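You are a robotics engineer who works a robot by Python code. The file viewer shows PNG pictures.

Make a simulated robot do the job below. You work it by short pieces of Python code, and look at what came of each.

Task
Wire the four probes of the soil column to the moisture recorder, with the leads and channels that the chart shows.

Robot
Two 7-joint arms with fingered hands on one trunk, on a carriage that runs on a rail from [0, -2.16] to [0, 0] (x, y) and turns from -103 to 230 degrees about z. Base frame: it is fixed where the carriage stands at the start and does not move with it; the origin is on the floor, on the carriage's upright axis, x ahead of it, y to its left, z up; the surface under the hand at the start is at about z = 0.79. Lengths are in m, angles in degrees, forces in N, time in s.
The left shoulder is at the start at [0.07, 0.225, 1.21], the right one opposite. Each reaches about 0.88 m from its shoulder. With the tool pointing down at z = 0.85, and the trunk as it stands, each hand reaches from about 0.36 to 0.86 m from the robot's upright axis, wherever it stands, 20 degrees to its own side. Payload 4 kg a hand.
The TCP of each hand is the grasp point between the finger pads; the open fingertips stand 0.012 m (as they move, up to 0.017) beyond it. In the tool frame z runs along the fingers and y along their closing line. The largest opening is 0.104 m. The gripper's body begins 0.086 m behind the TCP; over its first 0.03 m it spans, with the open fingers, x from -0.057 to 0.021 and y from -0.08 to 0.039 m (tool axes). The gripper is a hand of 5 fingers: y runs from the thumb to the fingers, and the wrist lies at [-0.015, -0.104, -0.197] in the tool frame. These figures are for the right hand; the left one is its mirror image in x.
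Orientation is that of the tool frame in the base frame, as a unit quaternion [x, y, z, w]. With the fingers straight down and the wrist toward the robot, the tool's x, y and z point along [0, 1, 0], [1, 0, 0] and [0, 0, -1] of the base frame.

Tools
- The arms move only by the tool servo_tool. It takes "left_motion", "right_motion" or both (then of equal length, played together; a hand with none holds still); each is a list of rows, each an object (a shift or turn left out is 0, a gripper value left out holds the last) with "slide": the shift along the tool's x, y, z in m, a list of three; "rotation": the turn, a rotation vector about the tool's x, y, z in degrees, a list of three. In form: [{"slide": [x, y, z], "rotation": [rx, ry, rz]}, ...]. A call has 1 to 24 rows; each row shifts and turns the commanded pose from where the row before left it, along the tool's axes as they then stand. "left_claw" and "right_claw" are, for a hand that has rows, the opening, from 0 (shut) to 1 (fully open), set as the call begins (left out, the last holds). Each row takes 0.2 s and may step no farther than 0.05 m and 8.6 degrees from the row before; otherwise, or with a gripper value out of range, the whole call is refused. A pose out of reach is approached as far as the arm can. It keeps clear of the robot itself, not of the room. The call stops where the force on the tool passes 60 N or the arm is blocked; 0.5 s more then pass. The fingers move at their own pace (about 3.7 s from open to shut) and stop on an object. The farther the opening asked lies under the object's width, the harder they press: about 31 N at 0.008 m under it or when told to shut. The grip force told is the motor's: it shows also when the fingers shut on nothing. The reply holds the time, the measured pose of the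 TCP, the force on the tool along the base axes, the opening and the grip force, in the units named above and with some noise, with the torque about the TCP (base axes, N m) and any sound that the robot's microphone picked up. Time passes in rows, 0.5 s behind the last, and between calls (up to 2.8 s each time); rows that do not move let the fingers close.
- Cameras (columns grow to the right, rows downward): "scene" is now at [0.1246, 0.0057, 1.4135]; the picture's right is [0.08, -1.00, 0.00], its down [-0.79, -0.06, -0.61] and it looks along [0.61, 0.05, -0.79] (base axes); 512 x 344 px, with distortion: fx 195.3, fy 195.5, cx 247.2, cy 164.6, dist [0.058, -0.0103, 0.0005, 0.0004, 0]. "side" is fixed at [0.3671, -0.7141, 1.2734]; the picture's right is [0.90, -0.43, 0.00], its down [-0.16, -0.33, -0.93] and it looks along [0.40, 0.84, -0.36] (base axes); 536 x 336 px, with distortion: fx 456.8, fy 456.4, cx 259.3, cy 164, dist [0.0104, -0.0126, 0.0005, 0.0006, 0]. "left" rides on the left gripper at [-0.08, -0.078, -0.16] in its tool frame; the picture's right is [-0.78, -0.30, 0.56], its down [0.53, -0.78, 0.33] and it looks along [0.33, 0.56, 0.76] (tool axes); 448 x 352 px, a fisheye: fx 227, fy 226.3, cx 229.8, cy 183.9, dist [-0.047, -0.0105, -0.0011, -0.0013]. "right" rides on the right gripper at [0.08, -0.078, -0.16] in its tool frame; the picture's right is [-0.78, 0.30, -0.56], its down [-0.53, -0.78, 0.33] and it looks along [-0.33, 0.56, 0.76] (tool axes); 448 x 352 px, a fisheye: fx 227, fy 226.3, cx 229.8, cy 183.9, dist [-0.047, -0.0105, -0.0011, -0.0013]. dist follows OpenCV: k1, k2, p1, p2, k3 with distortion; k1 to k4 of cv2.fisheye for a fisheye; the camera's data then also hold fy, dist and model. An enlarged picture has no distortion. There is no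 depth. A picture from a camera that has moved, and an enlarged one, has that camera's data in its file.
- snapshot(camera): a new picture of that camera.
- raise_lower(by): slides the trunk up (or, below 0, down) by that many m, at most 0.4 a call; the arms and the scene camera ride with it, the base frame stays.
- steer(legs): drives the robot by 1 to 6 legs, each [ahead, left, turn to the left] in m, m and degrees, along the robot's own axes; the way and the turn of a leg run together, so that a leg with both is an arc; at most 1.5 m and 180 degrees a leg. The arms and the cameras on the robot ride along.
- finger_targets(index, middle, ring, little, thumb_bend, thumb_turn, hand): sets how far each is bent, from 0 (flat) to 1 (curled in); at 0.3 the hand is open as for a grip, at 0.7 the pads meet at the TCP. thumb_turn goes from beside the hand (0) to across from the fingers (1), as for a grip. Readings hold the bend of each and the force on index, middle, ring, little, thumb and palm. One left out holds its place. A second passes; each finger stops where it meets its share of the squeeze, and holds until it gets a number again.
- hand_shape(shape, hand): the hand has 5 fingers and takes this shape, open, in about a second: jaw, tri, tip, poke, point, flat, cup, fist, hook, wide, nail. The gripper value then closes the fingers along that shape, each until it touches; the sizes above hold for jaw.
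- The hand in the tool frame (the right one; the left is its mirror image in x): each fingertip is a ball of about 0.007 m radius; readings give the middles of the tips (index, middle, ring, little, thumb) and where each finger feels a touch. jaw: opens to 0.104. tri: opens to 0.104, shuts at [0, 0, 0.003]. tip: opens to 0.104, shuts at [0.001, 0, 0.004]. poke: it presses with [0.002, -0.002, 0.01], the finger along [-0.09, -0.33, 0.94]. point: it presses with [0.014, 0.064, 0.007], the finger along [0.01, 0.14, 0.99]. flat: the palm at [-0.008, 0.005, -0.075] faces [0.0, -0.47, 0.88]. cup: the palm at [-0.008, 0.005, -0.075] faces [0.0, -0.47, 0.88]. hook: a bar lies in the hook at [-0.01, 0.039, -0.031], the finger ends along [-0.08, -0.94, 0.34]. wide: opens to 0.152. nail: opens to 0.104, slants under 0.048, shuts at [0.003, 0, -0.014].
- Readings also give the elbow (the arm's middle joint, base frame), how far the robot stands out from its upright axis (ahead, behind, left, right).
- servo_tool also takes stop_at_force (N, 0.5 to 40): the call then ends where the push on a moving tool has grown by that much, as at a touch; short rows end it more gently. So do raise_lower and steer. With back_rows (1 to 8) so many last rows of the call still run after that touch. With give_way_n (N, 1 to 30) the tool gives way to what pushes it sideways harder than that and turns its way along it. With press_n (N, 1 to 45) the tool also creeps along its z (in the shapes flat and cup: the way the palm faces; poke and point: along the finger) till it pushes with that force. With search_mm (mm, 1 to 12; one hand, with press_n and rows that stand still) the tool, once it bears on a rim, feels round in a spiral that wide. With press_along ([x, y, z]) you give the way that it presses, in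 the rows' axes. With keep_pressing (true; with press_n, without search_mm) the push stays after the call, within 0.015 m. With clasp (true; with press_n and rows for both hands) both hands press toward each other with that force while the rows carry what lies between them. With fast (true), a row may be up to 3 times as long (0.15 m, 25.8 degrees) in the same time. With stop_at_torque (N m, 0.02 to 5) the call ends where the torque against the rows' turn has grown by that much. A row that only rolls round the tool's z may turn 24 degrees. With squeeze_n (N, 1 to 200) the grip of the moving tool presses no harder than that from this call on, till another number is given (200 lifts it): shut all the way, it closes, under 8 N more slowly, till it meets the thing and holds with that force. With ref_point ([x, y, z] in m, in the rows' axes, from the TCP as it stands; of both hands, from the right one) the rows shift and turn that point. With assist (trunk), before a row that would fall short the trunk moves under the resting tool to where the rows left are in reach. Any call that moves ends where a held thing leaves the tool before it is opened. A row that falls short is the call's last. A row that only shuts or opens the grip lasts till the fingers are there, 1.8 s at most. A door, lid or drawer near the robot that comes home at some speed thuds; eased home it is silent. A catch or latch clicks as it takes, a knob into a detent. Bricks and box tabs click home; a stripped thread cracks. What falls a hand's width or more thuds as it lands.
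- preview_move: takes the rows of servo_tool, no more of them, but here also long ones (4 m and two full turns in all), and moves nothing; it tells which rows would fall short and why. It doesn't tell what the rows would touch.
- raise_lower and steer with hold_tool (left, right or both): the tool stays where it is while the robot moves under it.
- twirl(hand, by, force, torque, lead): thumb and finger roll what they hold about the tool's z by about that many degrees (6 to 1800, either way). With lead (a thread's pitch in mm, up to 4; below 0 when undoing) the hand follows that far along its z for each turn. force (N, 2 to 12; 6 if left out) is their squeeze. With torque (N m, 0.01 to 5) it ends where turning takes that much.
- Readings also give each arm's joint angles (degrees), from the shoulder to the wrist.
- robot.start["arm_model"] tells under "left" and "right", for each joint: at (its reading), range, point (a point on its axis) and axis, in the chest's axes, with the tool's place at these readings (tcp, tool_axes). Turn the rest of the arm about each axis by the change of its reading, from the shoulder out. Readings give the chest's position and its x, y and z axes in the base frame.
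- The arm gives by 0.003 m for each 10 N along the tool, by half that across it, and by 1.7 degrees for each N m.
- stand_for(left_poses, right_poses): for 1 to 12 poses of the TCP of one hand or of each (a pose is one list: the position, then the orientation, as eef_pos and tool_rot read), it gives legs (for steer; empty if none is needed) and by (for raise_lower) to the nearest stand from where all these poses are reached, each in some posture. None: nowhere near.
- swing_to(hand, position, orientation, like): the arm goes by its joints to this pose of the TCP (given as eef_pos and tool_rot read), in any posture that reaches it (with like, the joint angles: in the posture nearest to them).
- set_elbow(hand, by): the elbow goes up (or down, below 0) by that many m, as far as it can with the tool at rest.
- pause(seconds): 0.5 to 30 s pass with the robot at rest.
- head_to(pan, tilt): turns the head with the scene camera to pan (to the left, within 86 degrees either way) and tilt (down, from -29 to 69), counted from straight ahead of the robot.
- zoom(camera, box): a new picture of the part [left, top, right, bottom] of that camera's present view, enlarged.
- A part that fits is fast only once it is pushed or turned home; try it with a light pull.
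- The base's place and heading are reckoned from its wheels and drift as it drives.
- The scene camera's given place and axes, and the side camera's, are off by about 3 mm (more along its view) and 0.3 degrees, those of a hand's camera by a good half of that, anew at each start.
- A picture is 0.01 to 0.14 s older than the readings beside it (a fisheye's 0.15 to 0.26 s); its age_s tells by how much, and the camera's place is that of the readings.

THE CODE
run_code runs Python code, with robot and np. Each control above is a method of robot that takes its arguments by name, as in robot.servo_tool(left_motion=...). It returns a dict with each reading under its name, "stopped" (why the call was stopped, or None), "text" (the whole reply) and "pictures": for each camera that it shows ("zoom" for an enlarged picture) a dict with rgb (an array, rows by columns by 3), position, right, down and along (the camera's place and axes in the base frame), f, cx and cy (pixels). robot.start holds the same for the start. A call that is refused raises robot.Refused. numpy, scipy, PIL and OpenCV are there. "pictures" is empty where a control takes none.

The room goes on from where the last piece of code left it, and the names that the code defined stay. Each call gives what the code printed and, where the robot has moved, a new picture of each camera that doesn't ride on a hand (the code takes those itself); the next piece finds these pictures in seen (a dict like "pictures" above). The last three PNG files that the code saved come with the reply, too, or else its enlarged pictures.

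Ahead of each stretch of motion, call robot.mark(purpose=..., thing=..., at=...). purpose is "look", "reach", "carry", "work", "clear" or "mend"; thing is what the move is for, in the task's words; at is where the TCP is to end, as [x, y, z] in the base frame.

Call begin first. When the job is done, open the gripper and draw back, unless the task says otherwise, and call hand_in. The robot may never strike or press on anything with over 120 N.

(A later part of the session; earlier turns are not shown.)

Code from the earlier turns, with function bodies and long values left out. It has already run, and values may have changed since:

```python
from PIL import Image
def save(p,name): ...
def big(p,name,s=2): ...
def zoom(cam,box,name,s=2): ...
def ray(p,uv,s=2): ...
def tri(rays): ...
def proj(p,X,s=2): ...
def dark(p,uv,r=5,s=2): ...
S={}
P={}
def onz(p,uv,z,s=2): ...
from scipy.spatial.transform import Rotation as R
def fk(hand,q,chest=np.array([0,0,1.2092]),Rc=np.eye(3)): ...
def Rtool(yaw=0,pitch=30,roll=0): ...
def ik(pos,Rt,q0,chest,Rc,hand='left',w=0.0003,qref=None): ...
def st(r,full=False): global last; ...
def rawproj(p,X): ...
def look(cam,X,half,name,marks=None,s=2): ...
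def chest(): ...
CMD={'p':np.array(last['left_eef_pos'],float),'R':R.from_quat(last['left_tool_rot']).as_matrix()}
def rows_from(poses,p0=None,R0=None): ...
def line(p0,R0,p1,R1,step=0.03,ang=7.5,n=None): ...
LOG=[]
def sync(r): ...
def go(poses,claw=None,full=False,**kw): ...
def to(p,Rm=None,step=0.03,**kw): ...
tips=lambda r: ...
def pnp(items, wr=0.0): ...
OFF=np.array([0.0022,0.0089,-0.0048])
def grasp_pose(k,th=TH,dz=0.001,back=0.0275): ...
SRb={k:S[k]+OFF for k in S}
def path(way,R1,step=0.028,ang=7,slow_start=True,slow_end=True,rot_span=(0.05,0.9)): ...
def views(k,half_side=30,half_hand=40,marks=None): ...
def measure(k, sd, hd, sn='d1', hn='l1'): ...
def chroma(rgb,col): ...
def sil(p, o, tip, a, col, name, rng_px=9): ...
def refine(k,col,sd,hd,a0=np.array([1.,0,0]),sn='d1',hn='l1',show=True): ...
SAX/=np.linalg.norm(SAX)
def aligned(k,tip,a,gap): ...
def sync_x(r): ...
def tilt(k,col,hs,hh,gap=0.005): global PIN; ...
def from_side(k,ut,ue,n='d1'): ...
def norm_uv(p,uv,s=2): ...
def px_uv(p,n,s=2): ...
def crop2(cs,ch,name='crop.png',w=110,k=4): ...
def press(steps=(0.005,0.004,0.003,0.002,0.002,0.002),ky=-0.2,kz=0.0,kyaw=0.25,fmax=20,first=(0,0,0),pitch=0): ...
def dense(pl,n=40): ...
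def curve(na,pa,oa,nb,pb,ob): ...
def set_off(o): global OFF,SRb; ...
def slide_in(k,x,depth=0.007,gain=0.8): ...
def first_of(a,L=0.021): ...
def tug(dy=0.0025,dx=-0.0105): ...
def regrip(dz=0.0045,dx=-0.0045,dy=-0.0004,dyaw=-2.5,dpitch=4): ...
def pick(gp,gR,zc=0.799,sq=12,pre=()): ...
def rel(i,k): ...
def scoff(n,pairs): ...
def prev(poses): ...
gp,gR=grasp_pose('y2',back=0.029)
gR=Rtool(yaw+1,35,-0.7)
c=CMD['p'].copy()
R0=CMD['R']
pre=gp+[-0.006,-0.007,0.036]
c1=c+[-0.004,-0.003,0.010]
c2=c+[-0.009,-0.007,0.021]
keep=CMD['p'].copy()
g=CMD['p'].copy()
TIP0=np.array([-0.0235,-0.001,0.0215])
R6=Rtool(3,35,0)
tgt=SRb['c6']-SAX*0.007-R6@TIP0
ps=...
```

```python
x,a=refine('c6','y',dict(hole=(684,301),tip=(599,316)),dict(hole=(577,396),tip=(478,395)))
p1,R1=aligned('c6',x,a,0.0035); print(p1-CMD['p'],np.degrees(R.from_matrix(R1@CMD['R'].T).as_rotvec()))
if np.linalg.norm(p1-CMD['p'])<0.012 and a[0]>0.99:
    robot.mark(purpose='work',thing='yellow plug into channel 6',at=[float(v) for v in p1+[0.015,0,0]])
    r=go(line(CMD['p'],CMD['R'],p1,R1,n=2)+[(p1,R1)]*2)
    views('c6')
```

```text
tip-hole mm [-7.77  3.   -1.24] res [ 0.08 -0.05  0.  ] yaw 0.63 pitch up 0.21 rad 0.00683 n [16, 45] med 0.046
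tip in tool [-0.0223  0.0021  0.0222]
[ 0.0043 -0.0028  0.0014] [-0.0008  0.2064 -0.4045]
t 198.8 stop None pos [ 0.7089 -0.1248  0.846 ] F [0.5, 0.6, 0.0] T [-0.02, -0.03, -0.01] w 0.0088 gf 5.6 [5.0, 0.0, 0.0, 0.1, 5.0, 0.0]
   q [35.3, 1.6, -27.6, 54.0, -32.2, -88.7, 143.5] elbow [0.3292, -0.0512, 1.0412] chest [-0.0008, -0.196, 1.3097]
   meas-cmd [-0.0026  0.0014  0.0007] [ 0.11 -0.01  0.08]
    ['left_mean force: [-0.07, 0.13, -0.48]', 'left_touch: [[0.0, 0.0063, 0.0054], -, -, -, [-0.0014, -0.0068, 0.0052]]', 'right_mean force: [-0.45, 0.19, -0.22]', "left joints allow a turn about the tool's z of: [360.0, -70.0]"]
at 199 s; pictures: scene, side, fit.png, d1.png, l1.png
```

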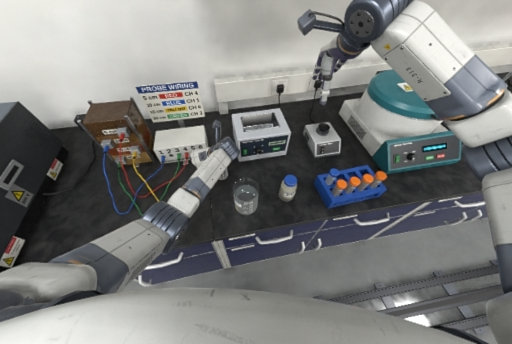

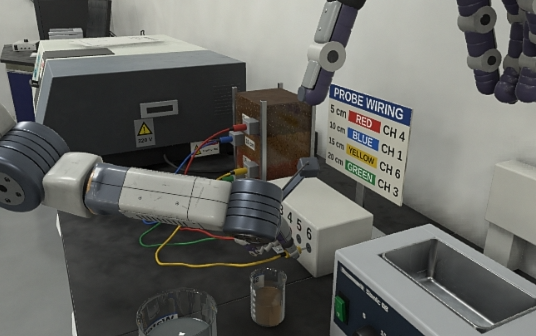

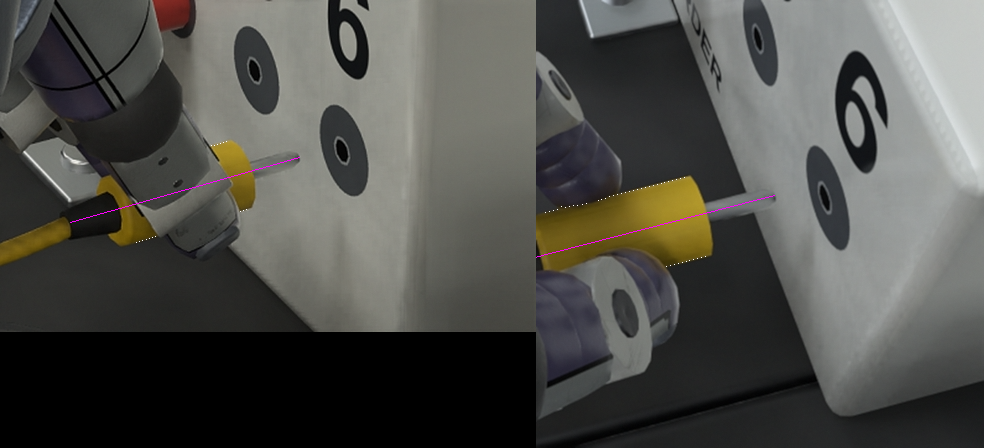

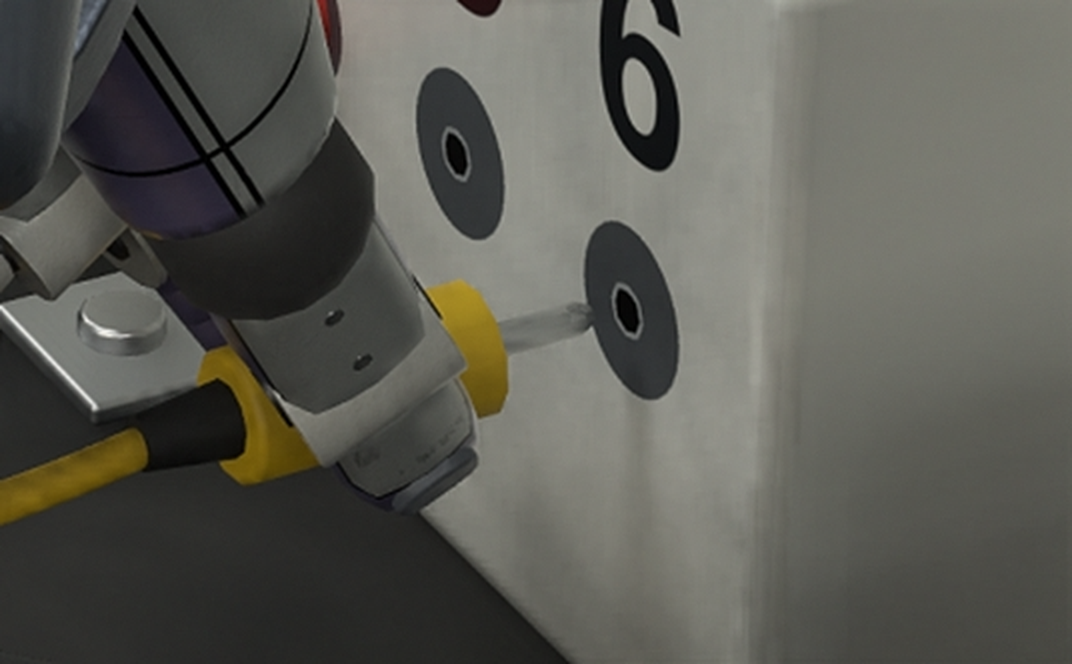

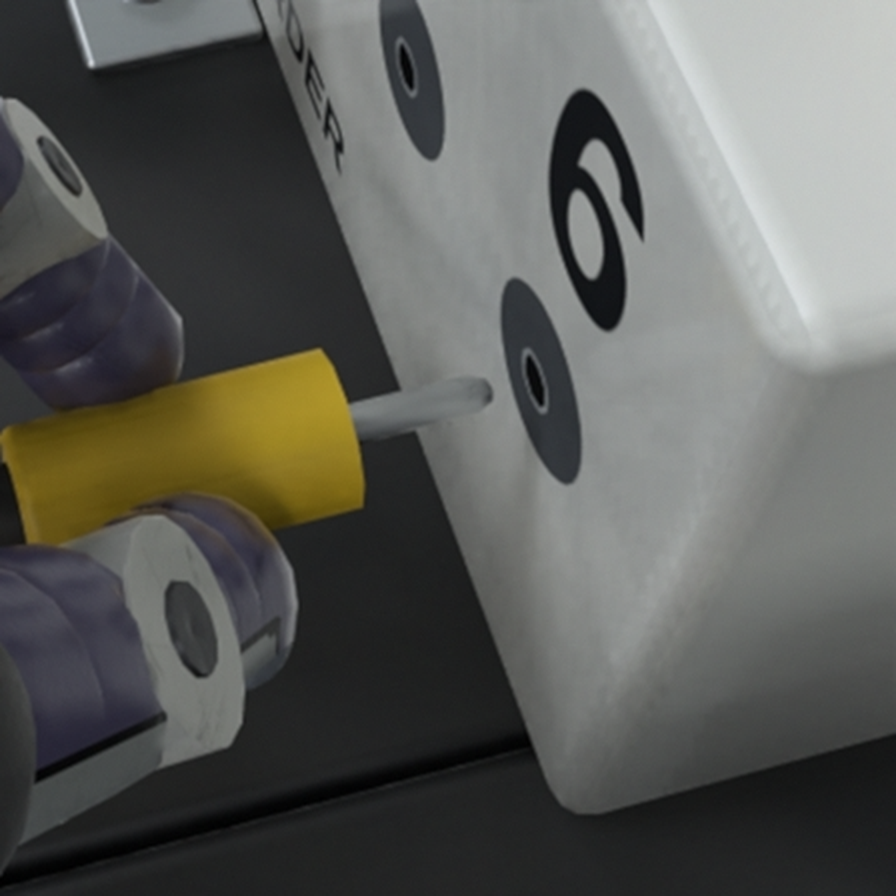

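```python
x,a=refine('c6','y',dict(hole=(627,311),tip=(594,315)),dict(hole=(535,381),tip=(492,391)),show=False)
e=x-SRb['c6']; p1=CMD['p']-0.8*np.array([0,e[1],e[2]]); R1=CMD['R']; L=0.0078-e[0]
r=go([(p1+SAX*d+[0,dy,0],R1) for d,dy in ((0.001,0),(L*0.35,0),(L*0.68,-0.0002),(L,-0.0005))],stop_at_force=4)
rel(len(LOG)-2,'c6'); rel(len(LOG)-1,'c6')
views('c6')
```

```text
tip-hole mm [-4.09 -0.23  0.79] res [-0.03  0.02 -0.  ] yaw -0.21 pitch up 0.53 rad 0.00683 n [15, 43] med 0.036
tip in tool [-0.0223  0.0019  0.0212]
t 200.6 stop stopped in row 4 (left hand): the force on the tool changed by as much as was asked; the commanded pose now lies on the row's line, as far along as the tool got pos [ 0.7192 -0.125   0.8465] F [0.0, -0.8, -0.7] T [0.01, -0.03, 0.0] w 0.0094 gf 10.4 [8.6, 0.0, 0.0, 0.0, 9.0, 0.0]
   q [37.2, 1.2, -27.2, 50.6, -32.1, -87.1, 143.8] elbow [0.336, -0.0572, 1.0498] chest [-0.0011, -0.196, 1.3097]
   meas-cmd [-0.0042  0.0014  0.0018] [ 0.11 -0.01  0.08]
    ['left_touch: [[-0.0009, 0.0066, 0.0051], -, -, -, [0.0002, -0.0064, 0.0036]]', "left joints allow a turn about the tool's z of: [360.0, -60.0]", "stopped in row 4 (left hand): the force on the tool changed by as much as was asked; the commanded pose now lies on the row's line, as far along as the tool got"]
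138 c6 tcp [-37.   -2.1   6.2] idx [-34.5   8.4   3.6] thb [-34.1 -14.5   4.2] F [0.5, 0.6, 0.0] 5.0 ytool [-0.047  0.999  0.002] z [ 0.57   0.028 -0.821]
139 c6 tcp [-26.7  -2.3   6.7] idx [-24.2   8.2   4.1] thb [-23.8 -14.7   4.7] F [0.0, -0.8, -0.7] 8.6 ytool [-0.047  0.999  0.002] z [ 0.57   0.028 -0.821]
at 201 s; pictures: scene, side, d1.png, l1.png
```

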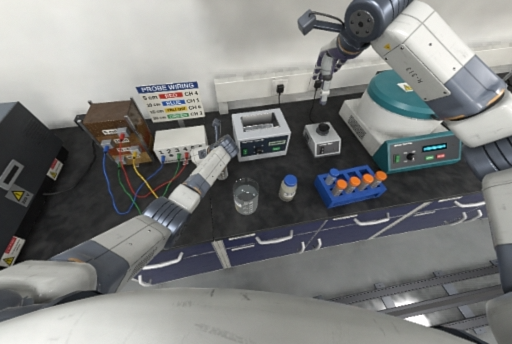

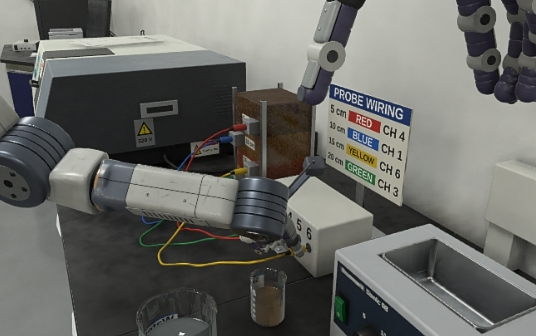

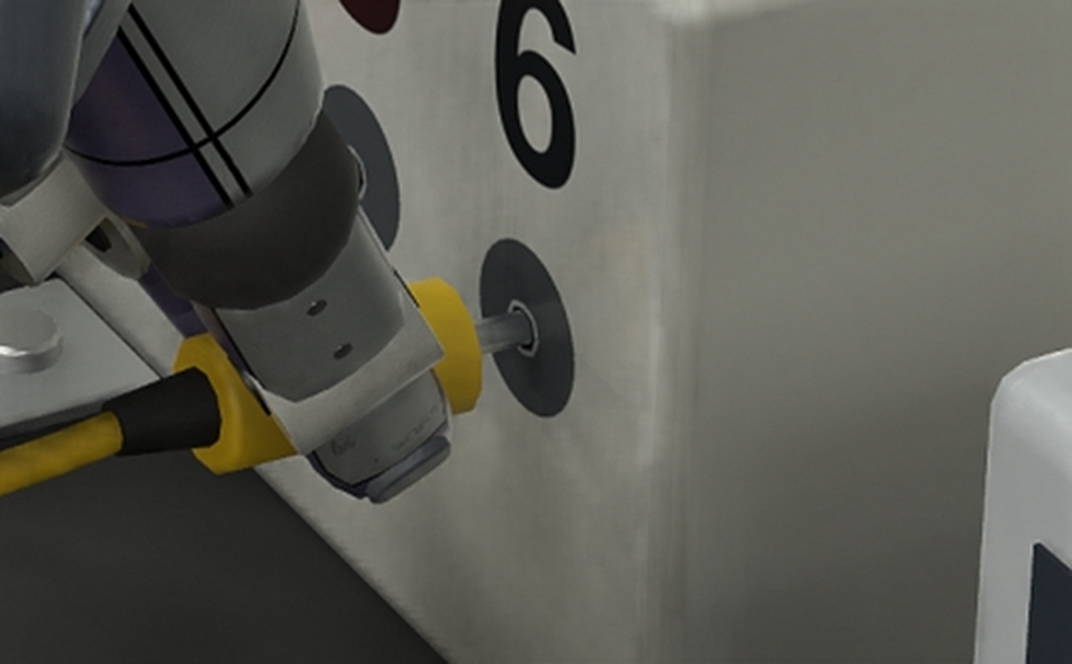

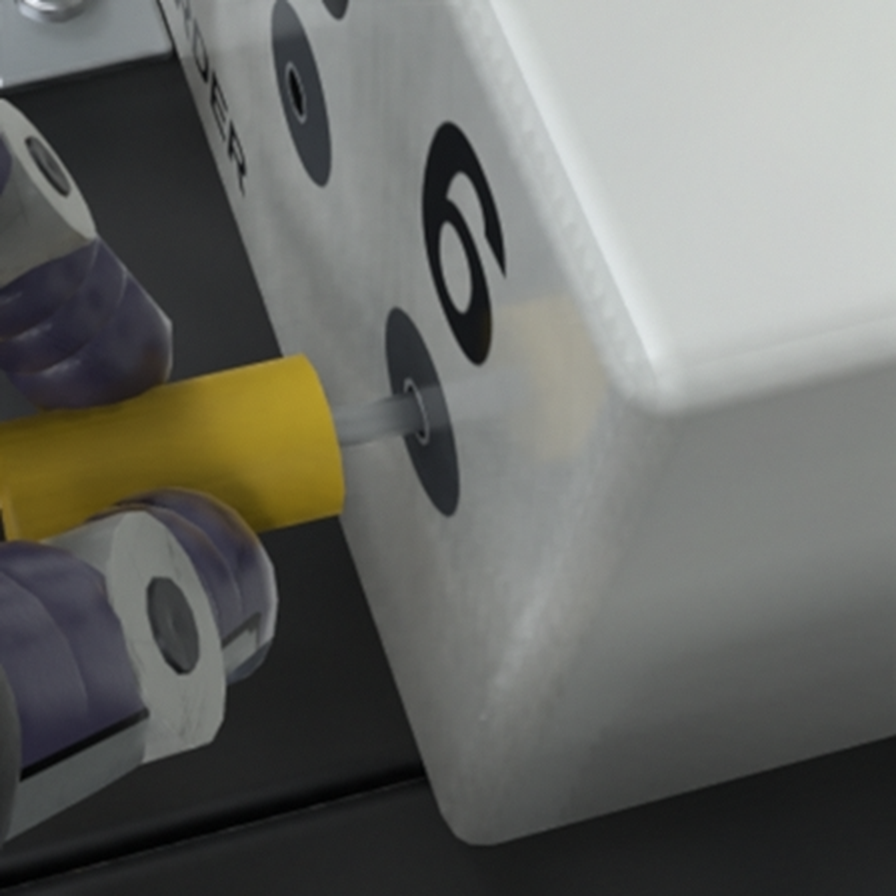

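```python
CMD['p']=p1+SAX*(L*0.68)+[0,-0.0002,0]; print(CMD['p'])
r=regrip(dz=0.0036,dx=0.0005,dy=0.0002,dyaw=-1.5,dpitch=3)
for i in range(len(LOG)-3,len(LOG)): rel(i,'c6')
views('c6')
```

```text
[ 0.7196 -0.1262  0.8447]
t 201.5 stop None pos [ 0.7194 -0.125   0.8459] F [-1.1, 0.9, -0.3] T [0.02, 0.02, 0.0] w 0.0177 gf 0.1 [0.0, 0.1, 0.0, 0.0, 0.0, 0.0]
   q [37.2, 1.2, -27.3, 50.5, -32.2, -87.0, 143.9] elbow [0.336, -0.0572, 1.0498] chest [-0.0008, -0.196, 1.3097]
   meas-cmd [0.0008 0.0012 0.0012] [ 0.11 -0.01  0.08]
    ["left joints allow a turn about the tool's z of: [360.0, -60.0]"]
t 202.4 stop None pos [ 0.7211 -0.1245  0.8415] F [0.1, -0.2, 1.1] T [0.01, 0.01, -0.02] w 0.0205 gf 0.0 [0.0, 0.0, 0.0, 0.0, 0.0, 0.1]
   q [35.1, 2.2, -28.3, 52.5, -33.5, -84.2, 145.9] elbow [0.3317, -0.0489, 1.0425] chest [-0.0008, -0.1961, 1.3097]
   meas-cmd [0.001  0.0015 0.0004] [-0.21 -0.13 -0.12]
    ["left joints allow a turn about the tool's z of: [360.0, -80.0]"]
t 204.0 stop None pos [ 0.721  -0.1243  0.8415] F [0.5, -0.5, 0.4] T [-0.01, 0.01, 0.0] w 0.0052 gf 31.0 [29.7, 0.0, 0.0, 0.0, 29.1, 0.1]
   q [35.1, 2.2, -28.3, 52.5, -33.5, -84.3, 145.9] elbow [0.3317, -0.0489, 1.0425] chest [-0.0008, -0.1959, 1.3097]
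   tips [[-0.001, 0.0112, 0.0048], [0.0084, -0.0022, -0.0559], [0.0244, -0.007, -0.0626], [0.036, -0.0071, -0.0694], [-0.0003, -0.011, 0.0019]] [0.66, 0.99, 1.0, 1.0, 0.66, 1.0]
   meas-cmd [0.0009 0.0017 0.0004] [-0.13 -0.13  0.03]
    ['left_mean force: [-0.27, 0.23, -0.02]', 'left_touch: [[-0.0013, 0.0066, 0.0045], -, -, -, [0.0004, -0.0059, 0.0021]]', 'right_mean force: [-0.06, -0.04, 0.06]', "left joints allow a turn about the tool's z of: [360.0, -80.0]"]
140 c6 tcp [-26.5  -2.3   6.1] idx [-25.7  14.9   3.2] thb [-22.  -19.1   4.2] F [-1.1, 0.9, -0.3] 0.0 ytool [-0.047  0.999  0.002] z [ 0.57   0.028 -0.821]
141 c6 tcp [-24.8  -1.8   1.7] idx [-22.6  16.   -2.3] thb [-22.3 -19.9  -0.6] F [0.1, -0.2, 1.1] 0.0 ytool [-0.017  1.    -0.006] z [ 0.615  0.006 -0.789]
142 c6 tcp [-24.9  -1.6   1.7] idx [-21.3   9.7  -1.6] thb [-23.2 -12.6   0.4] F [0.5, -0.5, 0.4] 29.7 ytool [-0.02   1.    -0.005] z [ 0.614  0.008 -0.789]
at 204 s; pictures: scene, side, d1.png, l1.png
```

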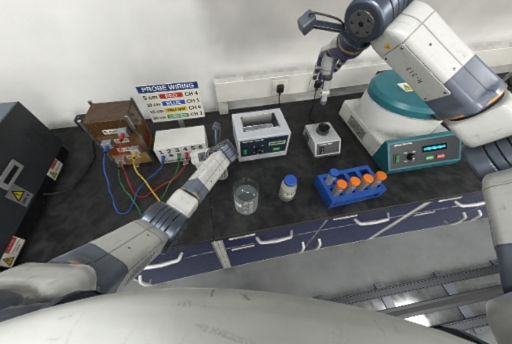

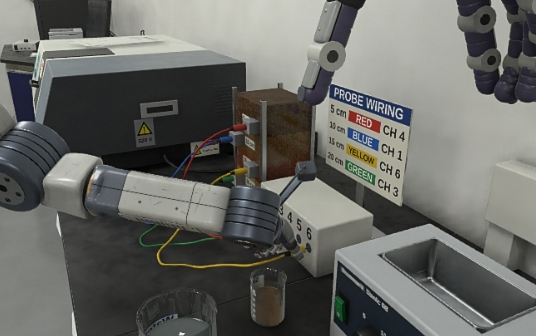

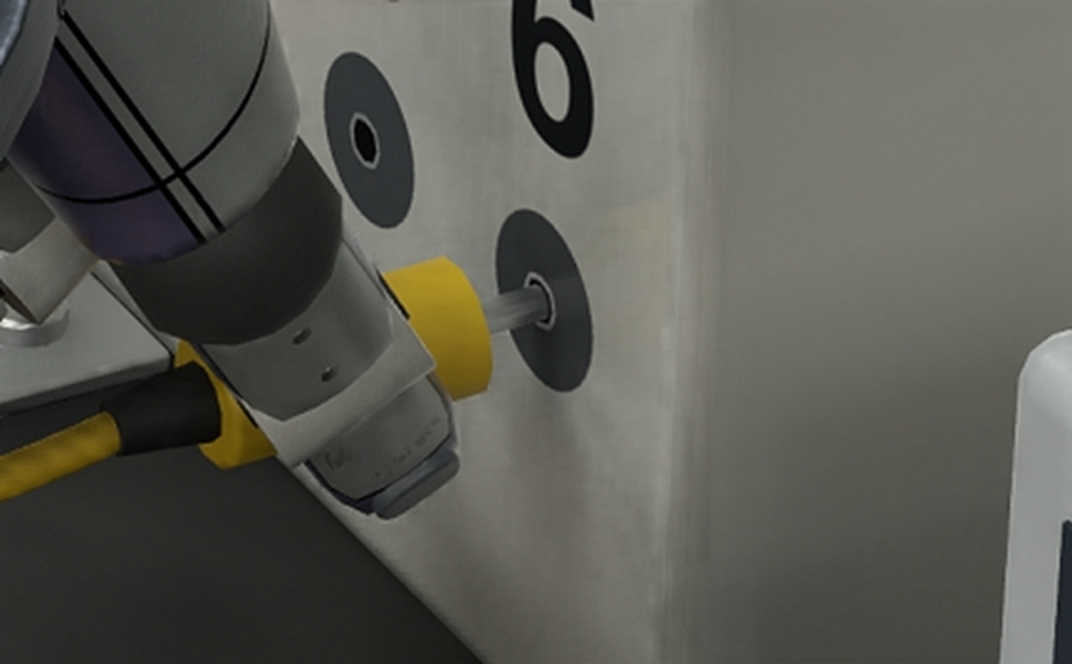

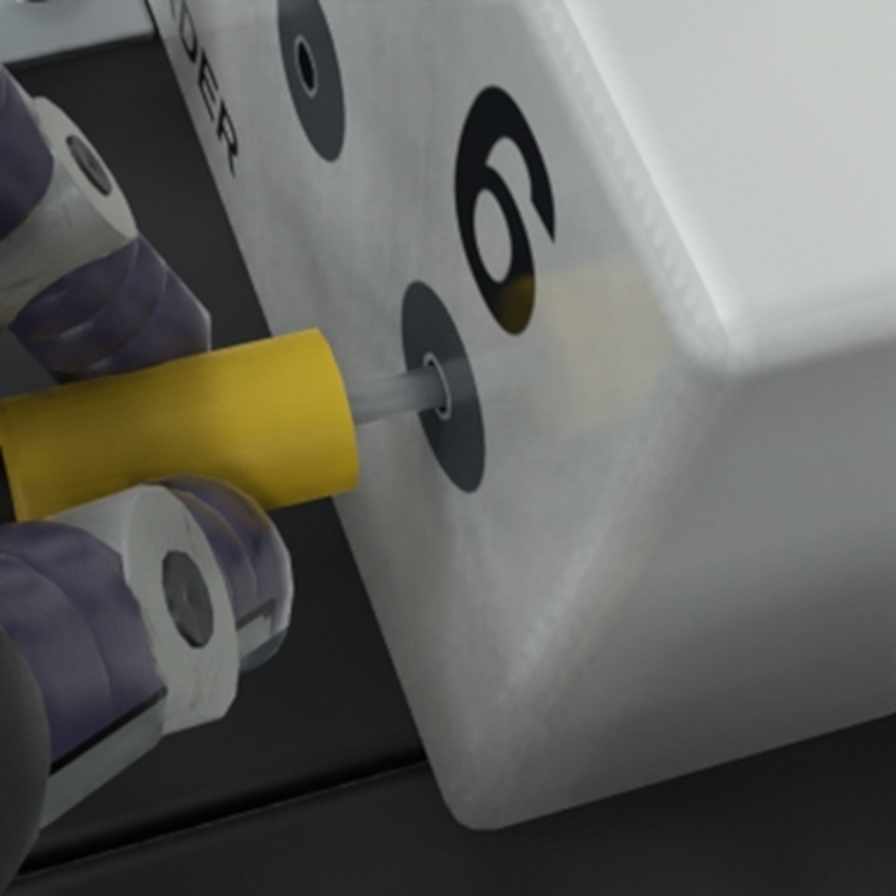

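```python
x,a=tilt('c6','y',(540,300),(437,386),gap=0.007)
if abs(a[1])<0.11 and abs(a[2])<0.11:
    ok,mv=press(steps=(0.004,0.004,0.003,0.003,0.002,0.002,0.002),ky=-0.10,kyaw=0.2,first=first_of(a),pitch=np.degrees(a[2]))
    if ok:
        r=go([(CMD['p']+[0.0017,-0.0002,0],CMD['R'])])
    rel(len(LOG)-1,'c6')
    views('c6')
```

```text
tip-hole mm [ 0.05  0.1  -0.09] res [-0. -0. -0.] yaw -3.13 pitch up 3.91 rad 0.00678 n [19, 48] med 0.038
tip in tool [-0.0196  0.0029  0.0169]
t 204.6 stop None pos [ 0.7244 -0.1247  0.8432] F [-4.2, 2.9, -0.3] T [0.01, 0.04, 0.05] w 0.0055 gf 31.3 [29.5, 0.1, 0.0, 0.1, 27.6, 0.0]
   q [38.3, 0.9, -26.9, 48.1, -31.7, -85.5, 143.2] elbow [0.3429, -0.0604, 1.053] chest [-0.0002, -0.1958, 1.3089]
   meas-cmd [0.0003 0.0029 0.0007] [ 0.01 -0.09  0.02]
    ['left_touch: [[-0.0009, 0.0083, 0.0034], -, -, -, [0.0004, -0.0062, 0.0026]]', "left joints allow a turn about the tool's z of: [360.0, -50.0]"]
   sep 0.0222 [-0.001   0.0112  0.0048] [-0.0003 -0.011   0.0019]
t 205.2 stop None pos [ 0.7258 -0.1266  0.8426] F [-6.0, 1.7, -0.4] T [0.01, 0.03, 0.05] w 0.0056 gf 31.1 [29.4, 0.0, 0.0, 0.0, 27.8, 0.1]
   q [39.6, 0.2, -26.6, 45.7, -31.8, -85.6, 144.2] elbow [0.3461, -0.062, 1.0571] chest [-0.0007, -0.1954, 1.3101]
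   meas-cmd [-0.0023  0.0005  0.0002] [0.01 0.02 0.06]
    ['left_touch: [[-0.001, 0.007, 0.0036], -, -, -, [0.0008, -0.0056, 0.0019]]', "left joints allow a turn about the tool's z of: [360.0, -50.0]"]
   sep 0.0214 [-0.001   0.0112  0.0048] [ 0.0014 -0.0102  0.0019]
t 205.8 stop None pos [ 0.727  -0.1246  0.8418] F [-10.9, 1.0, 0.5] T [-0.02, 0.02, 0.05] w 0.0056 gf 30.9 [28.6, 0.0, 0.0, 0.0, 27.8, 0.0]
   q [40.7, -0.4, -26.4, 43.4, -32.0, -85.5, 145.3] elbow [0.3517, -0.0697, 1.0633] chest [-0.0011, -0.195, 1.3101]
   meas-cmd [-0.0041  0.0023 -0.0005] [0.14 0.03 0.22]
    ['left_touch: [[-0.0001, 0.0086, 0.0034], -, -, -, [0.0021, -0.0054, 0.0028]]', "left joints allow a turn about the tool's z of: [360.0, -50.0]"]
   sep 0.021 [-0.001   0.0112  0.0048] [ 0.0027 -0.0098  0.0018]
t 206.3 stop None pos [ 0.7275 -0.1257  0.8433] F [-13.4, 0.6, 1.0] T [0.02, -0.02, 0.09] w 0.0055 gf 31.5 [28.5, 0.0, 0.0, 0.1, 27.8, 0.0]
   q [41.7, -0.9, -26.1, 41.5, -31.9, -85.6, 145.7] elbow [0.355, -0.0735, 1.0678] chest [-0.0035, -0.1957, 1.3093]
   meas-cmd [-0.0066  0.0012  0.0008] [0.15 0.39 0.03]
    ['left_touch: [[0.0002, 0.0084, 0.0037], -, -, -, [0.0019, -0.0051, 0.0021]]', "left joints allow a turn about the tool's z of: [360.0, -40.0]"]
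   sep 0.0222 [-0.0009  0.0113  0.0058] [ 0.003  -0.0109  0.0022]
t 206.9 stop None pos [ 0.7329 -0.1255  0.8435] F [-12.1, 1.2, 0.3] T [-0.01, 0.02, 0.05] w 0.0056 gf 31.4 [28.9, 0.0, 0.1, 0.0, 27.9, 0.1]
   q [43.1, -1.5, -25.9, 38.9, -32.0, -85.0, 146.9] elbow [0.3585, -0.078, 1.0757] chest [-0.0021, -0.1952, 1.3104]
   meas-cmd [-0.0032  0.0013  0.0007] [0.25 0.25 0.17]
    ['left_touch: [[-0.0001, 0.0086, 0.0044], -, -, -, [0.0024, -0.0046, 0.0015]]', "left joints allow a turn about the tool's z of: [360.0, -40.0]", 'heard: snap']
   sep 0.0219 [-0.001   0.0125  0.0053] [ 0.0024 -0.0094  0.0024]
snapped True moved [ 0.016  -0.0008  0.0017]
t 207.5 stop None pos [ 0.7331 -0.1258  0.8436] F [-15.2, 1.6, 0.9] T [0.03, 0.03, 0.08] w 0.0057 gf 31.3 [28.7, 0.1, 0.1, 0.0, 28.0, 0.1]
   q [43.4, -1.7, -25.9, 38.2, -32.0, -84.9, 146.9] elbow [0.36, -0.078, 1.0742] chest [-0.0029, -0.1953, 1.3094]
   meas-cmd [-0.0047  0.0012  0.0008] [0.1  0.36 0.25]
    ['left_touch: [[-0.0003, 0.0074, 0.0041], -, -, -, [0.0019, -0.0054, 0.0022]]', "left joints allow a turn about the tool's z of: [290.0, -40.0]"]
148 c6 tcp [-12.8  -3.1   3.8] idx [-11.5   9.1   0.7] thb [-12.5 -12.5   0.4] F [-15.2, 1.6, 0.9] 28.7 ytool [-0.103  0.995  0.002] z [ 0.549  0.059 -0.834]
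at 207 s; pictures: scene, side, fit.png, d1.png, l1.png
```

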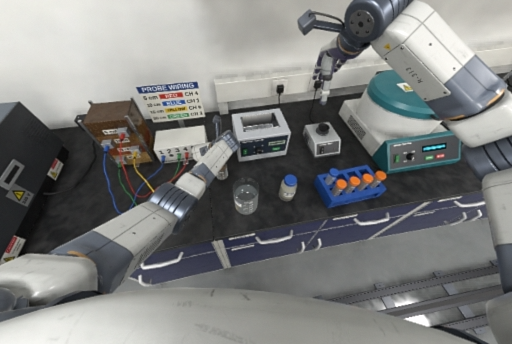

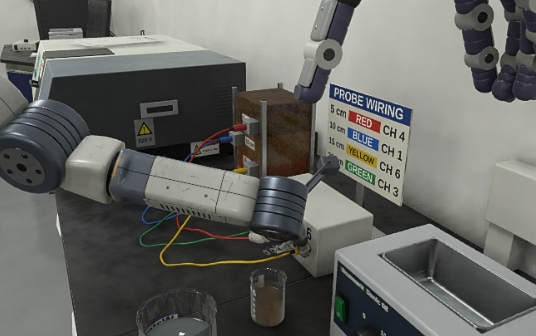

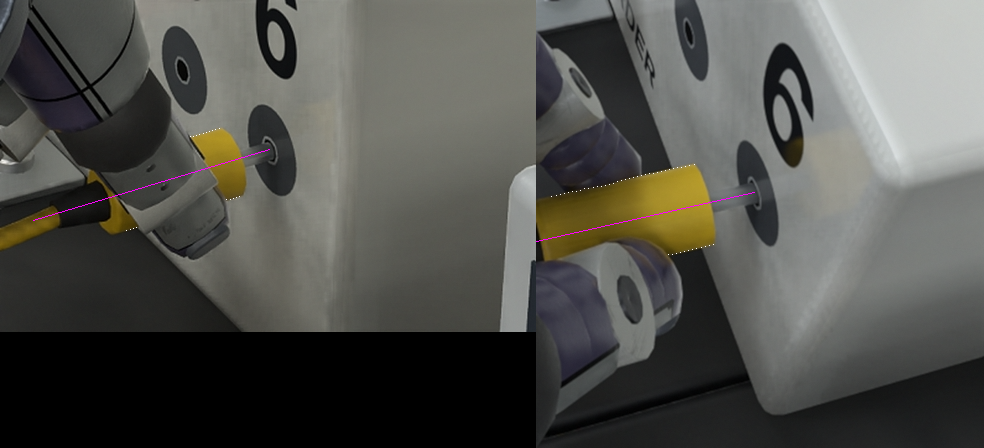

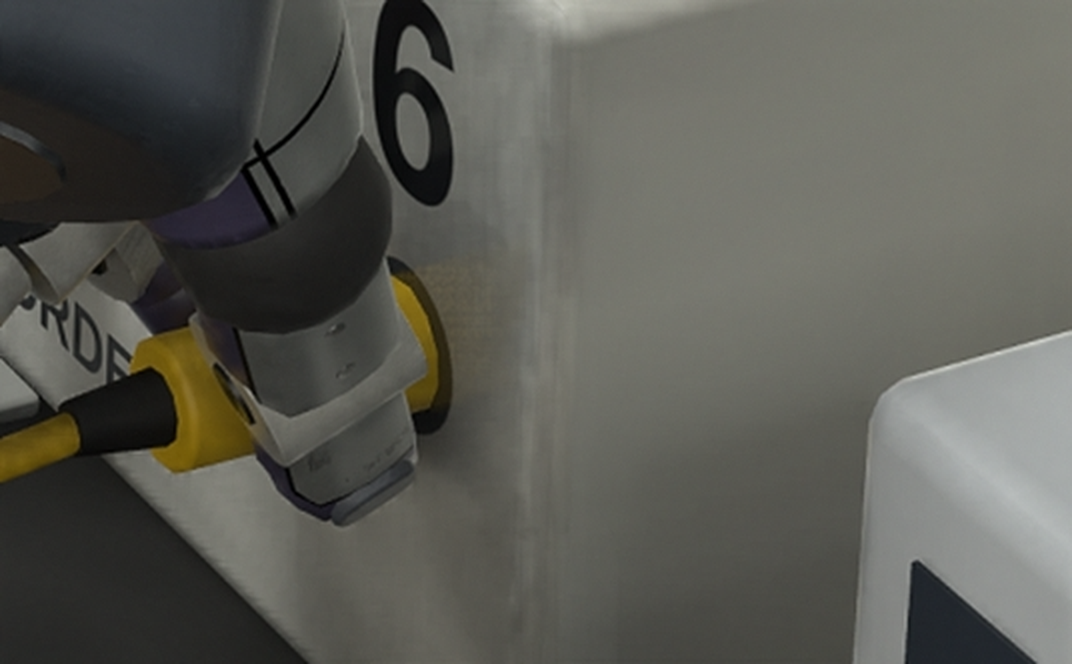

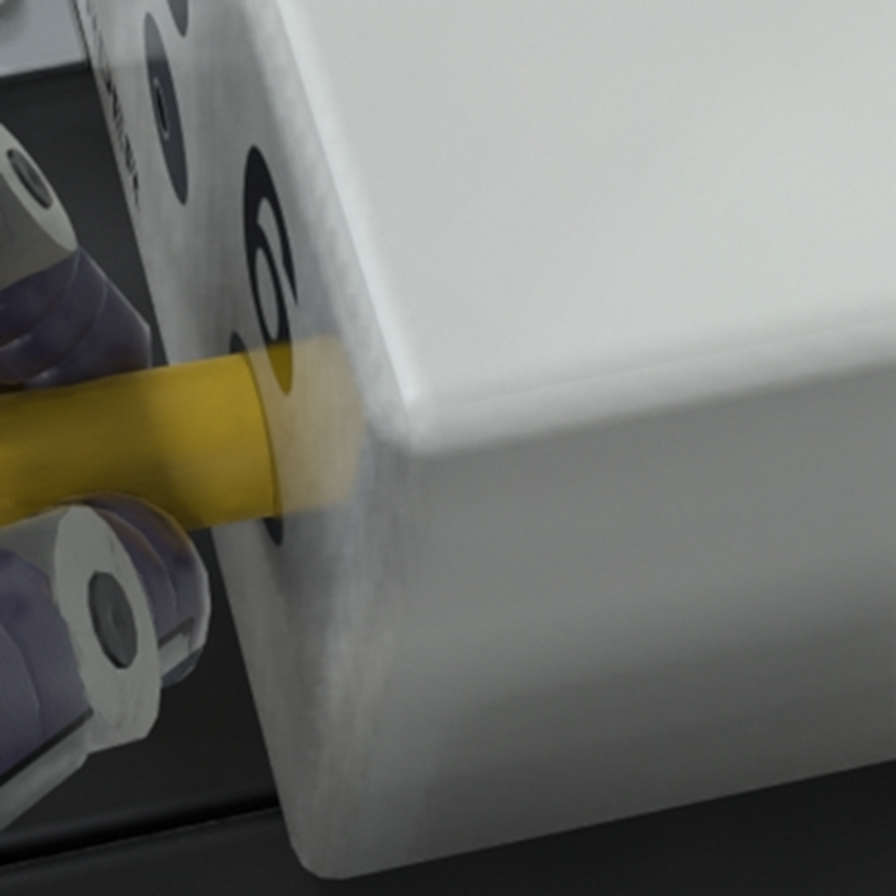

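```python
r=tug(dy=0.001,dx=-0.011); rel(len(LOG)-1,'c6')
look('left',SRb['c6']-[0.012,0,0],40,'l1')
c=CMD['p'].copy(); R0=CMD['R']
print(prev([(c+[-0.017,0,0.03],R0),(np.array([0.66,-0.11,0.96]),R0),(np.array([0.52,-0.05,1.04]),Rtool(-15,35,0))]))
```

```text
t 208.4 stop None pos [ 0.7299 -0.1258  0.8424] F [3.8, -2.1, -1.8] T [0.01, 0.02, -0.07] w 0.006 gf 30.9 [27.7, 0.0, 0.0, 0.0, 28.9, 0.0]
   q [39.7, 0.1, -26.4, 45.4, -32.1, -85.1, 144.5] elbow [0.3479, -0.0646, 1.0576] chest [0.0013, -0.1959, 1.3092]
   meas-cmd [ 0.0031  0.0002 -0.0001] [ 0.01 -0.31 -0.04]
    ['left_mean force: [2.95, -1.19, -1.36]', 'left_touch: [[-0.0019, 0.0082, 0.0035], -, -, -, [-0.001, -0.0057, 0.002]]', 'right_mean force: [0.05, 0.51, 0.3]', "left joints allow a turn about the tool's z of: [360.0, -50.0]"]
149 c6 tcp [-16.   -3.1   2.6] idx [-13.    8.5   0.4] thb [-13.6 -13.1   1.7] F [3.8, -2.1, -1.8] 27.7 ytool [-0.054  0.999  0.   ] z [ 0.561  0.031 -0.827]
every row is in reach
left fingertips at the last pose, as now bent (base frame): [[0.527, -0.04, 1.038], [0.482, -0.041, 1.083], [0.463, -0.04, 1.08], [0.451, -0.036, 1.076], [0.52, -0.061, 1.039]]
at 208 s; pictures: scene, side, l1.png
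```

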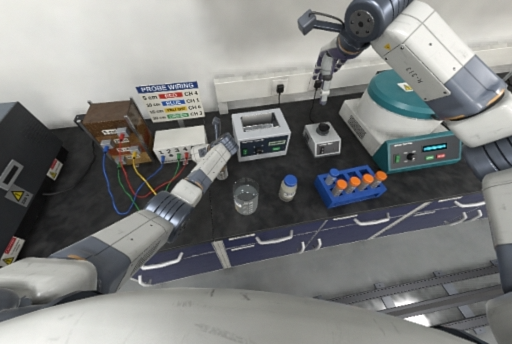

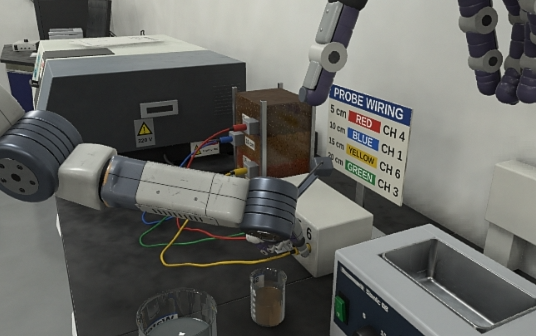

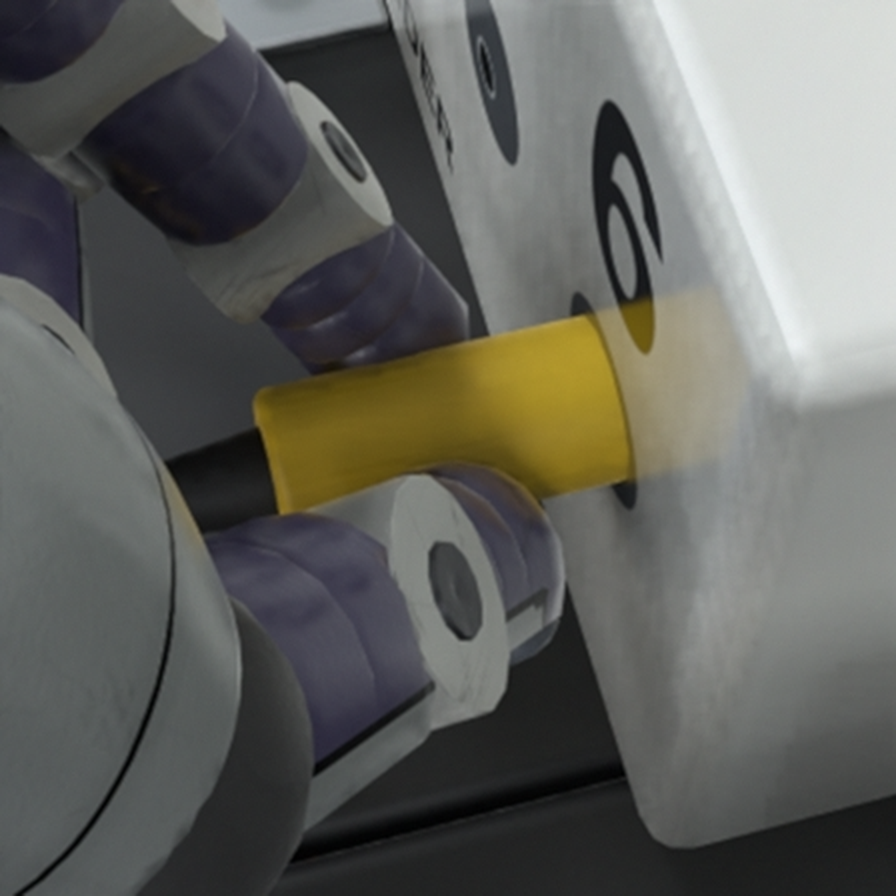

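```python
end=np.array([0.52,-0.05,1.04])
robot.mark(purpose='clear',thing='yellow plug in channel 6',at=[float(v) for v in end])
r=go([(c+[0.002,0,0],R0)]*3,claw=0.23)
ps=path([c+[-0.012,0,0.03],[0.665,-0.112,0.96],end],Rtool(-15,35,0),step=0.035,rot_span=(0.25,0.9))
r=go(ps+[ps[-1]]*2,claw=1.0)
look('side',np.array([0.73,0.17,0.92]),75,'d1')
look('side',np.array([0.73,-0.045,0.85]),55,'d2')
look('side',np.array([0.69,0.0,0.89]),175,'d3')
```

```text
t 209.5 stop None pos [ 0.7297 -0.1249  0.8422] F [-0.3, -0.9, -0.1] T [0.03, 0.0, 0.02] w 0.0268 gf 0.0 [0.0, 0.0, 0.1, 0.1, 0.1, 0.1]
   q [40.0, 0.1, -26.3, 44.9, -32.1, -85.0, 144.5] elbow [0.3499, -0.0648, 1.0582] chest [0.0001, -0.1954, 1.31]
   meas-cmd [ 0.0009  0.0011 -0.0003] [-0.02 -0.34  0.07]
    ['left_mean force: [-0.15, -0.13, -0.18]', 'right_mean force: [0.12, 0.23, -0.06]', "left joints allow a turn about the tool's z of: [360.0, -50.0]"]
t 212.4 stop None pos [ 0.5196 -0.0497  1.0393] F [-0.2, 0.5, -0.7] T [0.04, 0.02, -0.01] w 0.091 gf 0.0 [0.1, 0.1, 0.0, 0.0, 0.0, 0.1]
   q [6.8, 12.2, -18.0, 133.7, -35.8, -113.9, 99.8] elbow [0.1995, 0.0503, 0.9801] chest [0.0001, -0.1955, 1.3099]
   meas-cmd [-0.0004  0.0003 -0.0007] [-0.09  0.04  0.03]
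    ['left_mean force: [-0.21, 0.41, -0.22]', 'right_mean force: [0.04, 0.22, 0.26]', "left joints allow a turn about the tool's z of: [140.0, -20.0]"]
at 216 s; pictures: scene, side, d1.png, d2.png, d3.png
```

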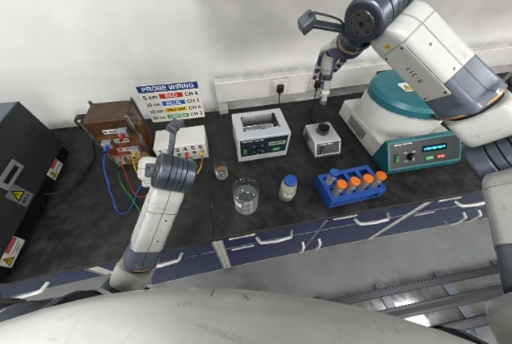

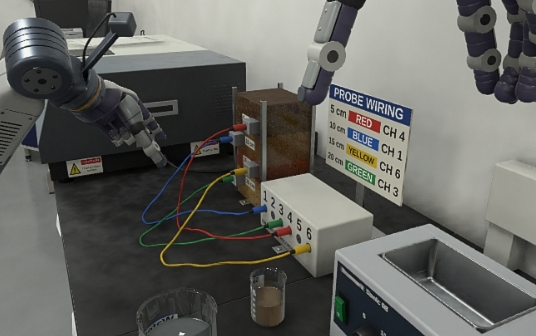

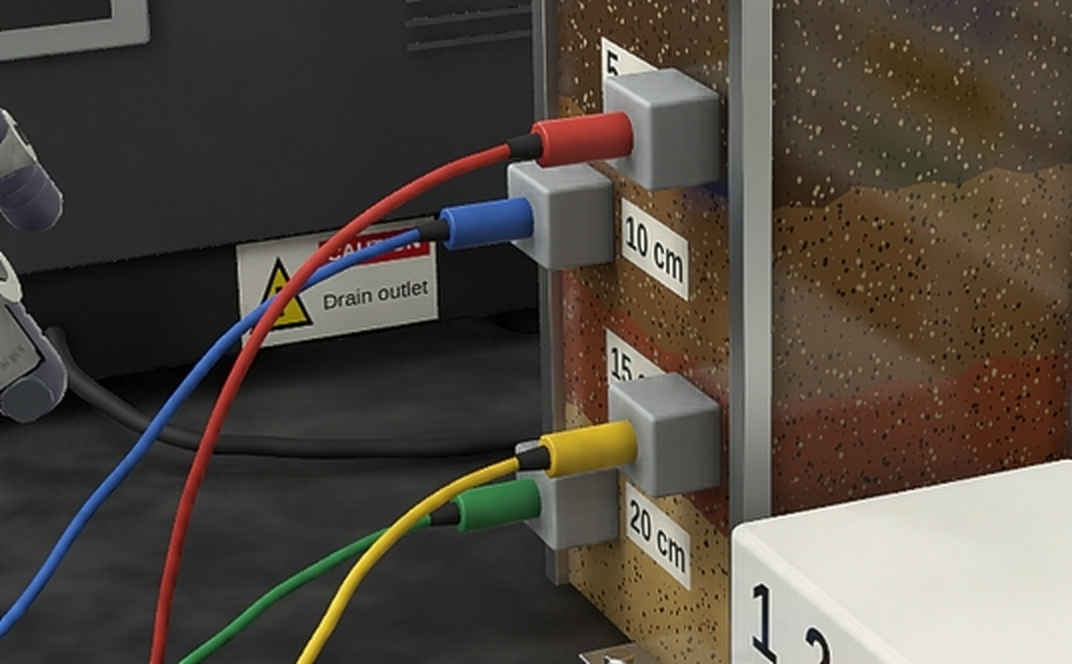

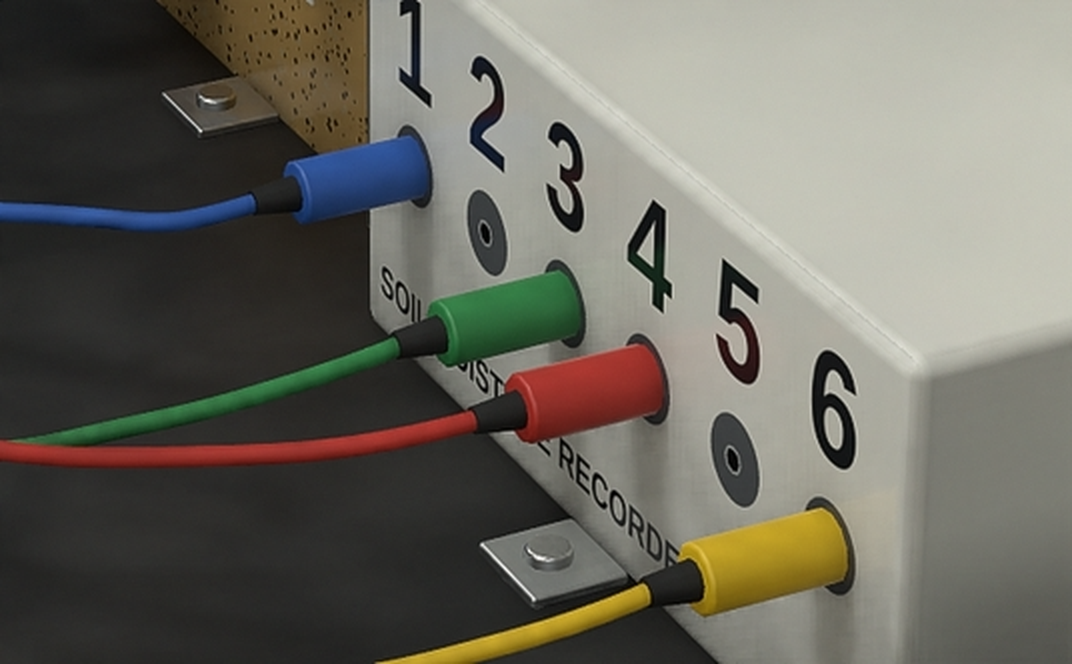

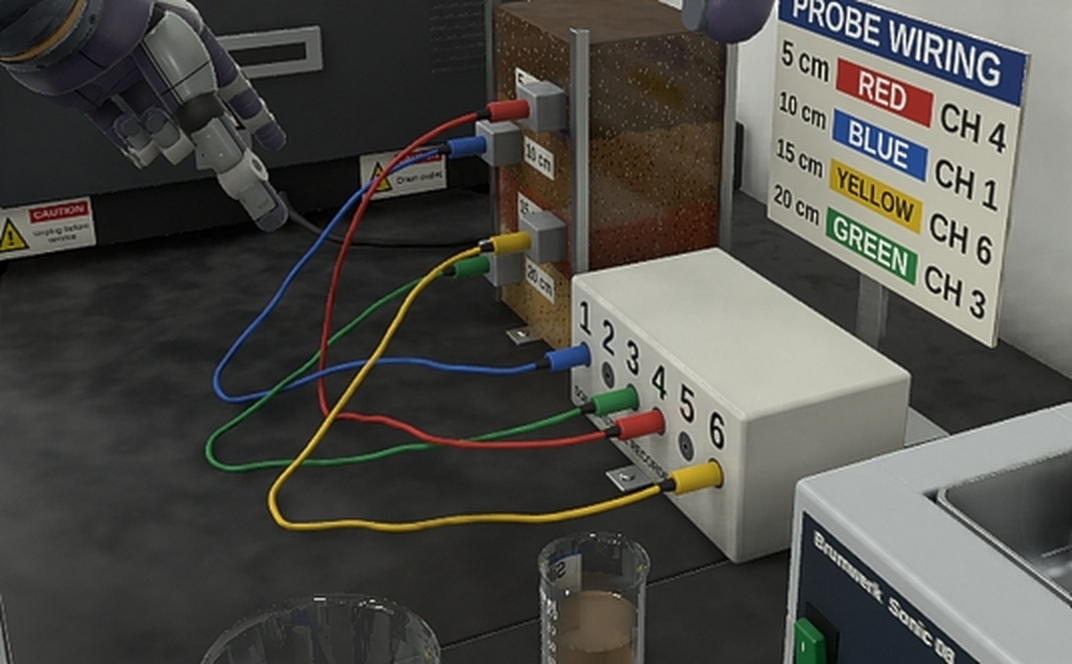

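```python
ims=[]
for k in ('p5','p10','p15','p20'):
    ring=[S[k]+[0,0.007*np.cos(t),0.007*np.sin(t)] for t in np.linspace(0,2*np.pi,12,endpoint=False)]
    look('side',S[k]-[0.012,0,0],22,'tmp',ring); ims.append(Image.open('tmp.png').copy().resize((536,332),Image.LANCZOS))
import os; os.remove('tmp.png')
W=Image.new('RGB',(1072,664))
for i,im in enumerate(ims): W.paste(im,((i%2)*536,(i//2)*332))
W.save('flush.png')
a0=Image.fromarray(robot.start['pictures']['side']['rgb']); a1=Image.fromarray(robot.snapshot(camera='side')['pictures']['side']['rgb'])
W=Image.new('RGB',(1072,336)); W.paste(a0,(0,0)); W.paste(a1,(536,0)); W.save('cmp.png')
```

```text
at 224 s; pictures: flush.png, cmp.png
```

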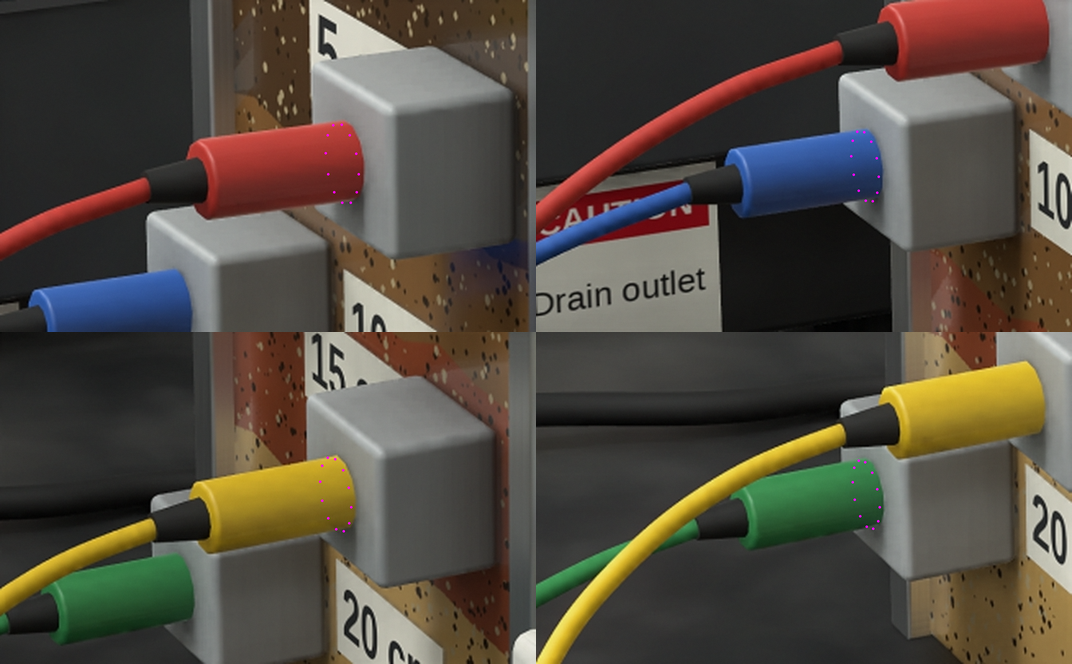

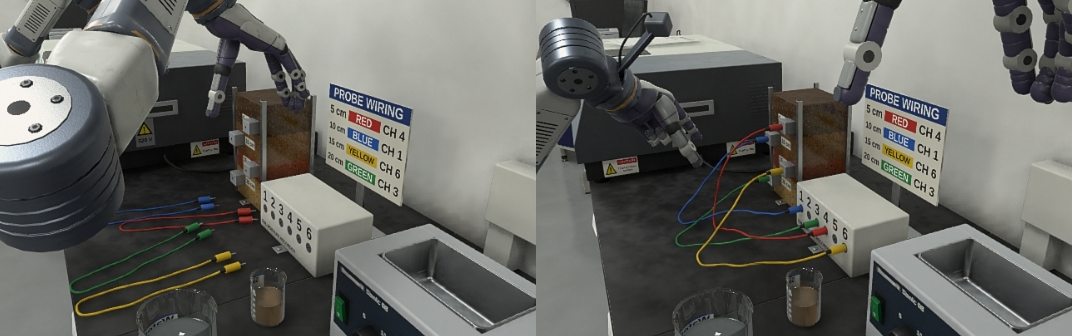

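Request:
hand_in()

```text
Handed in.
```

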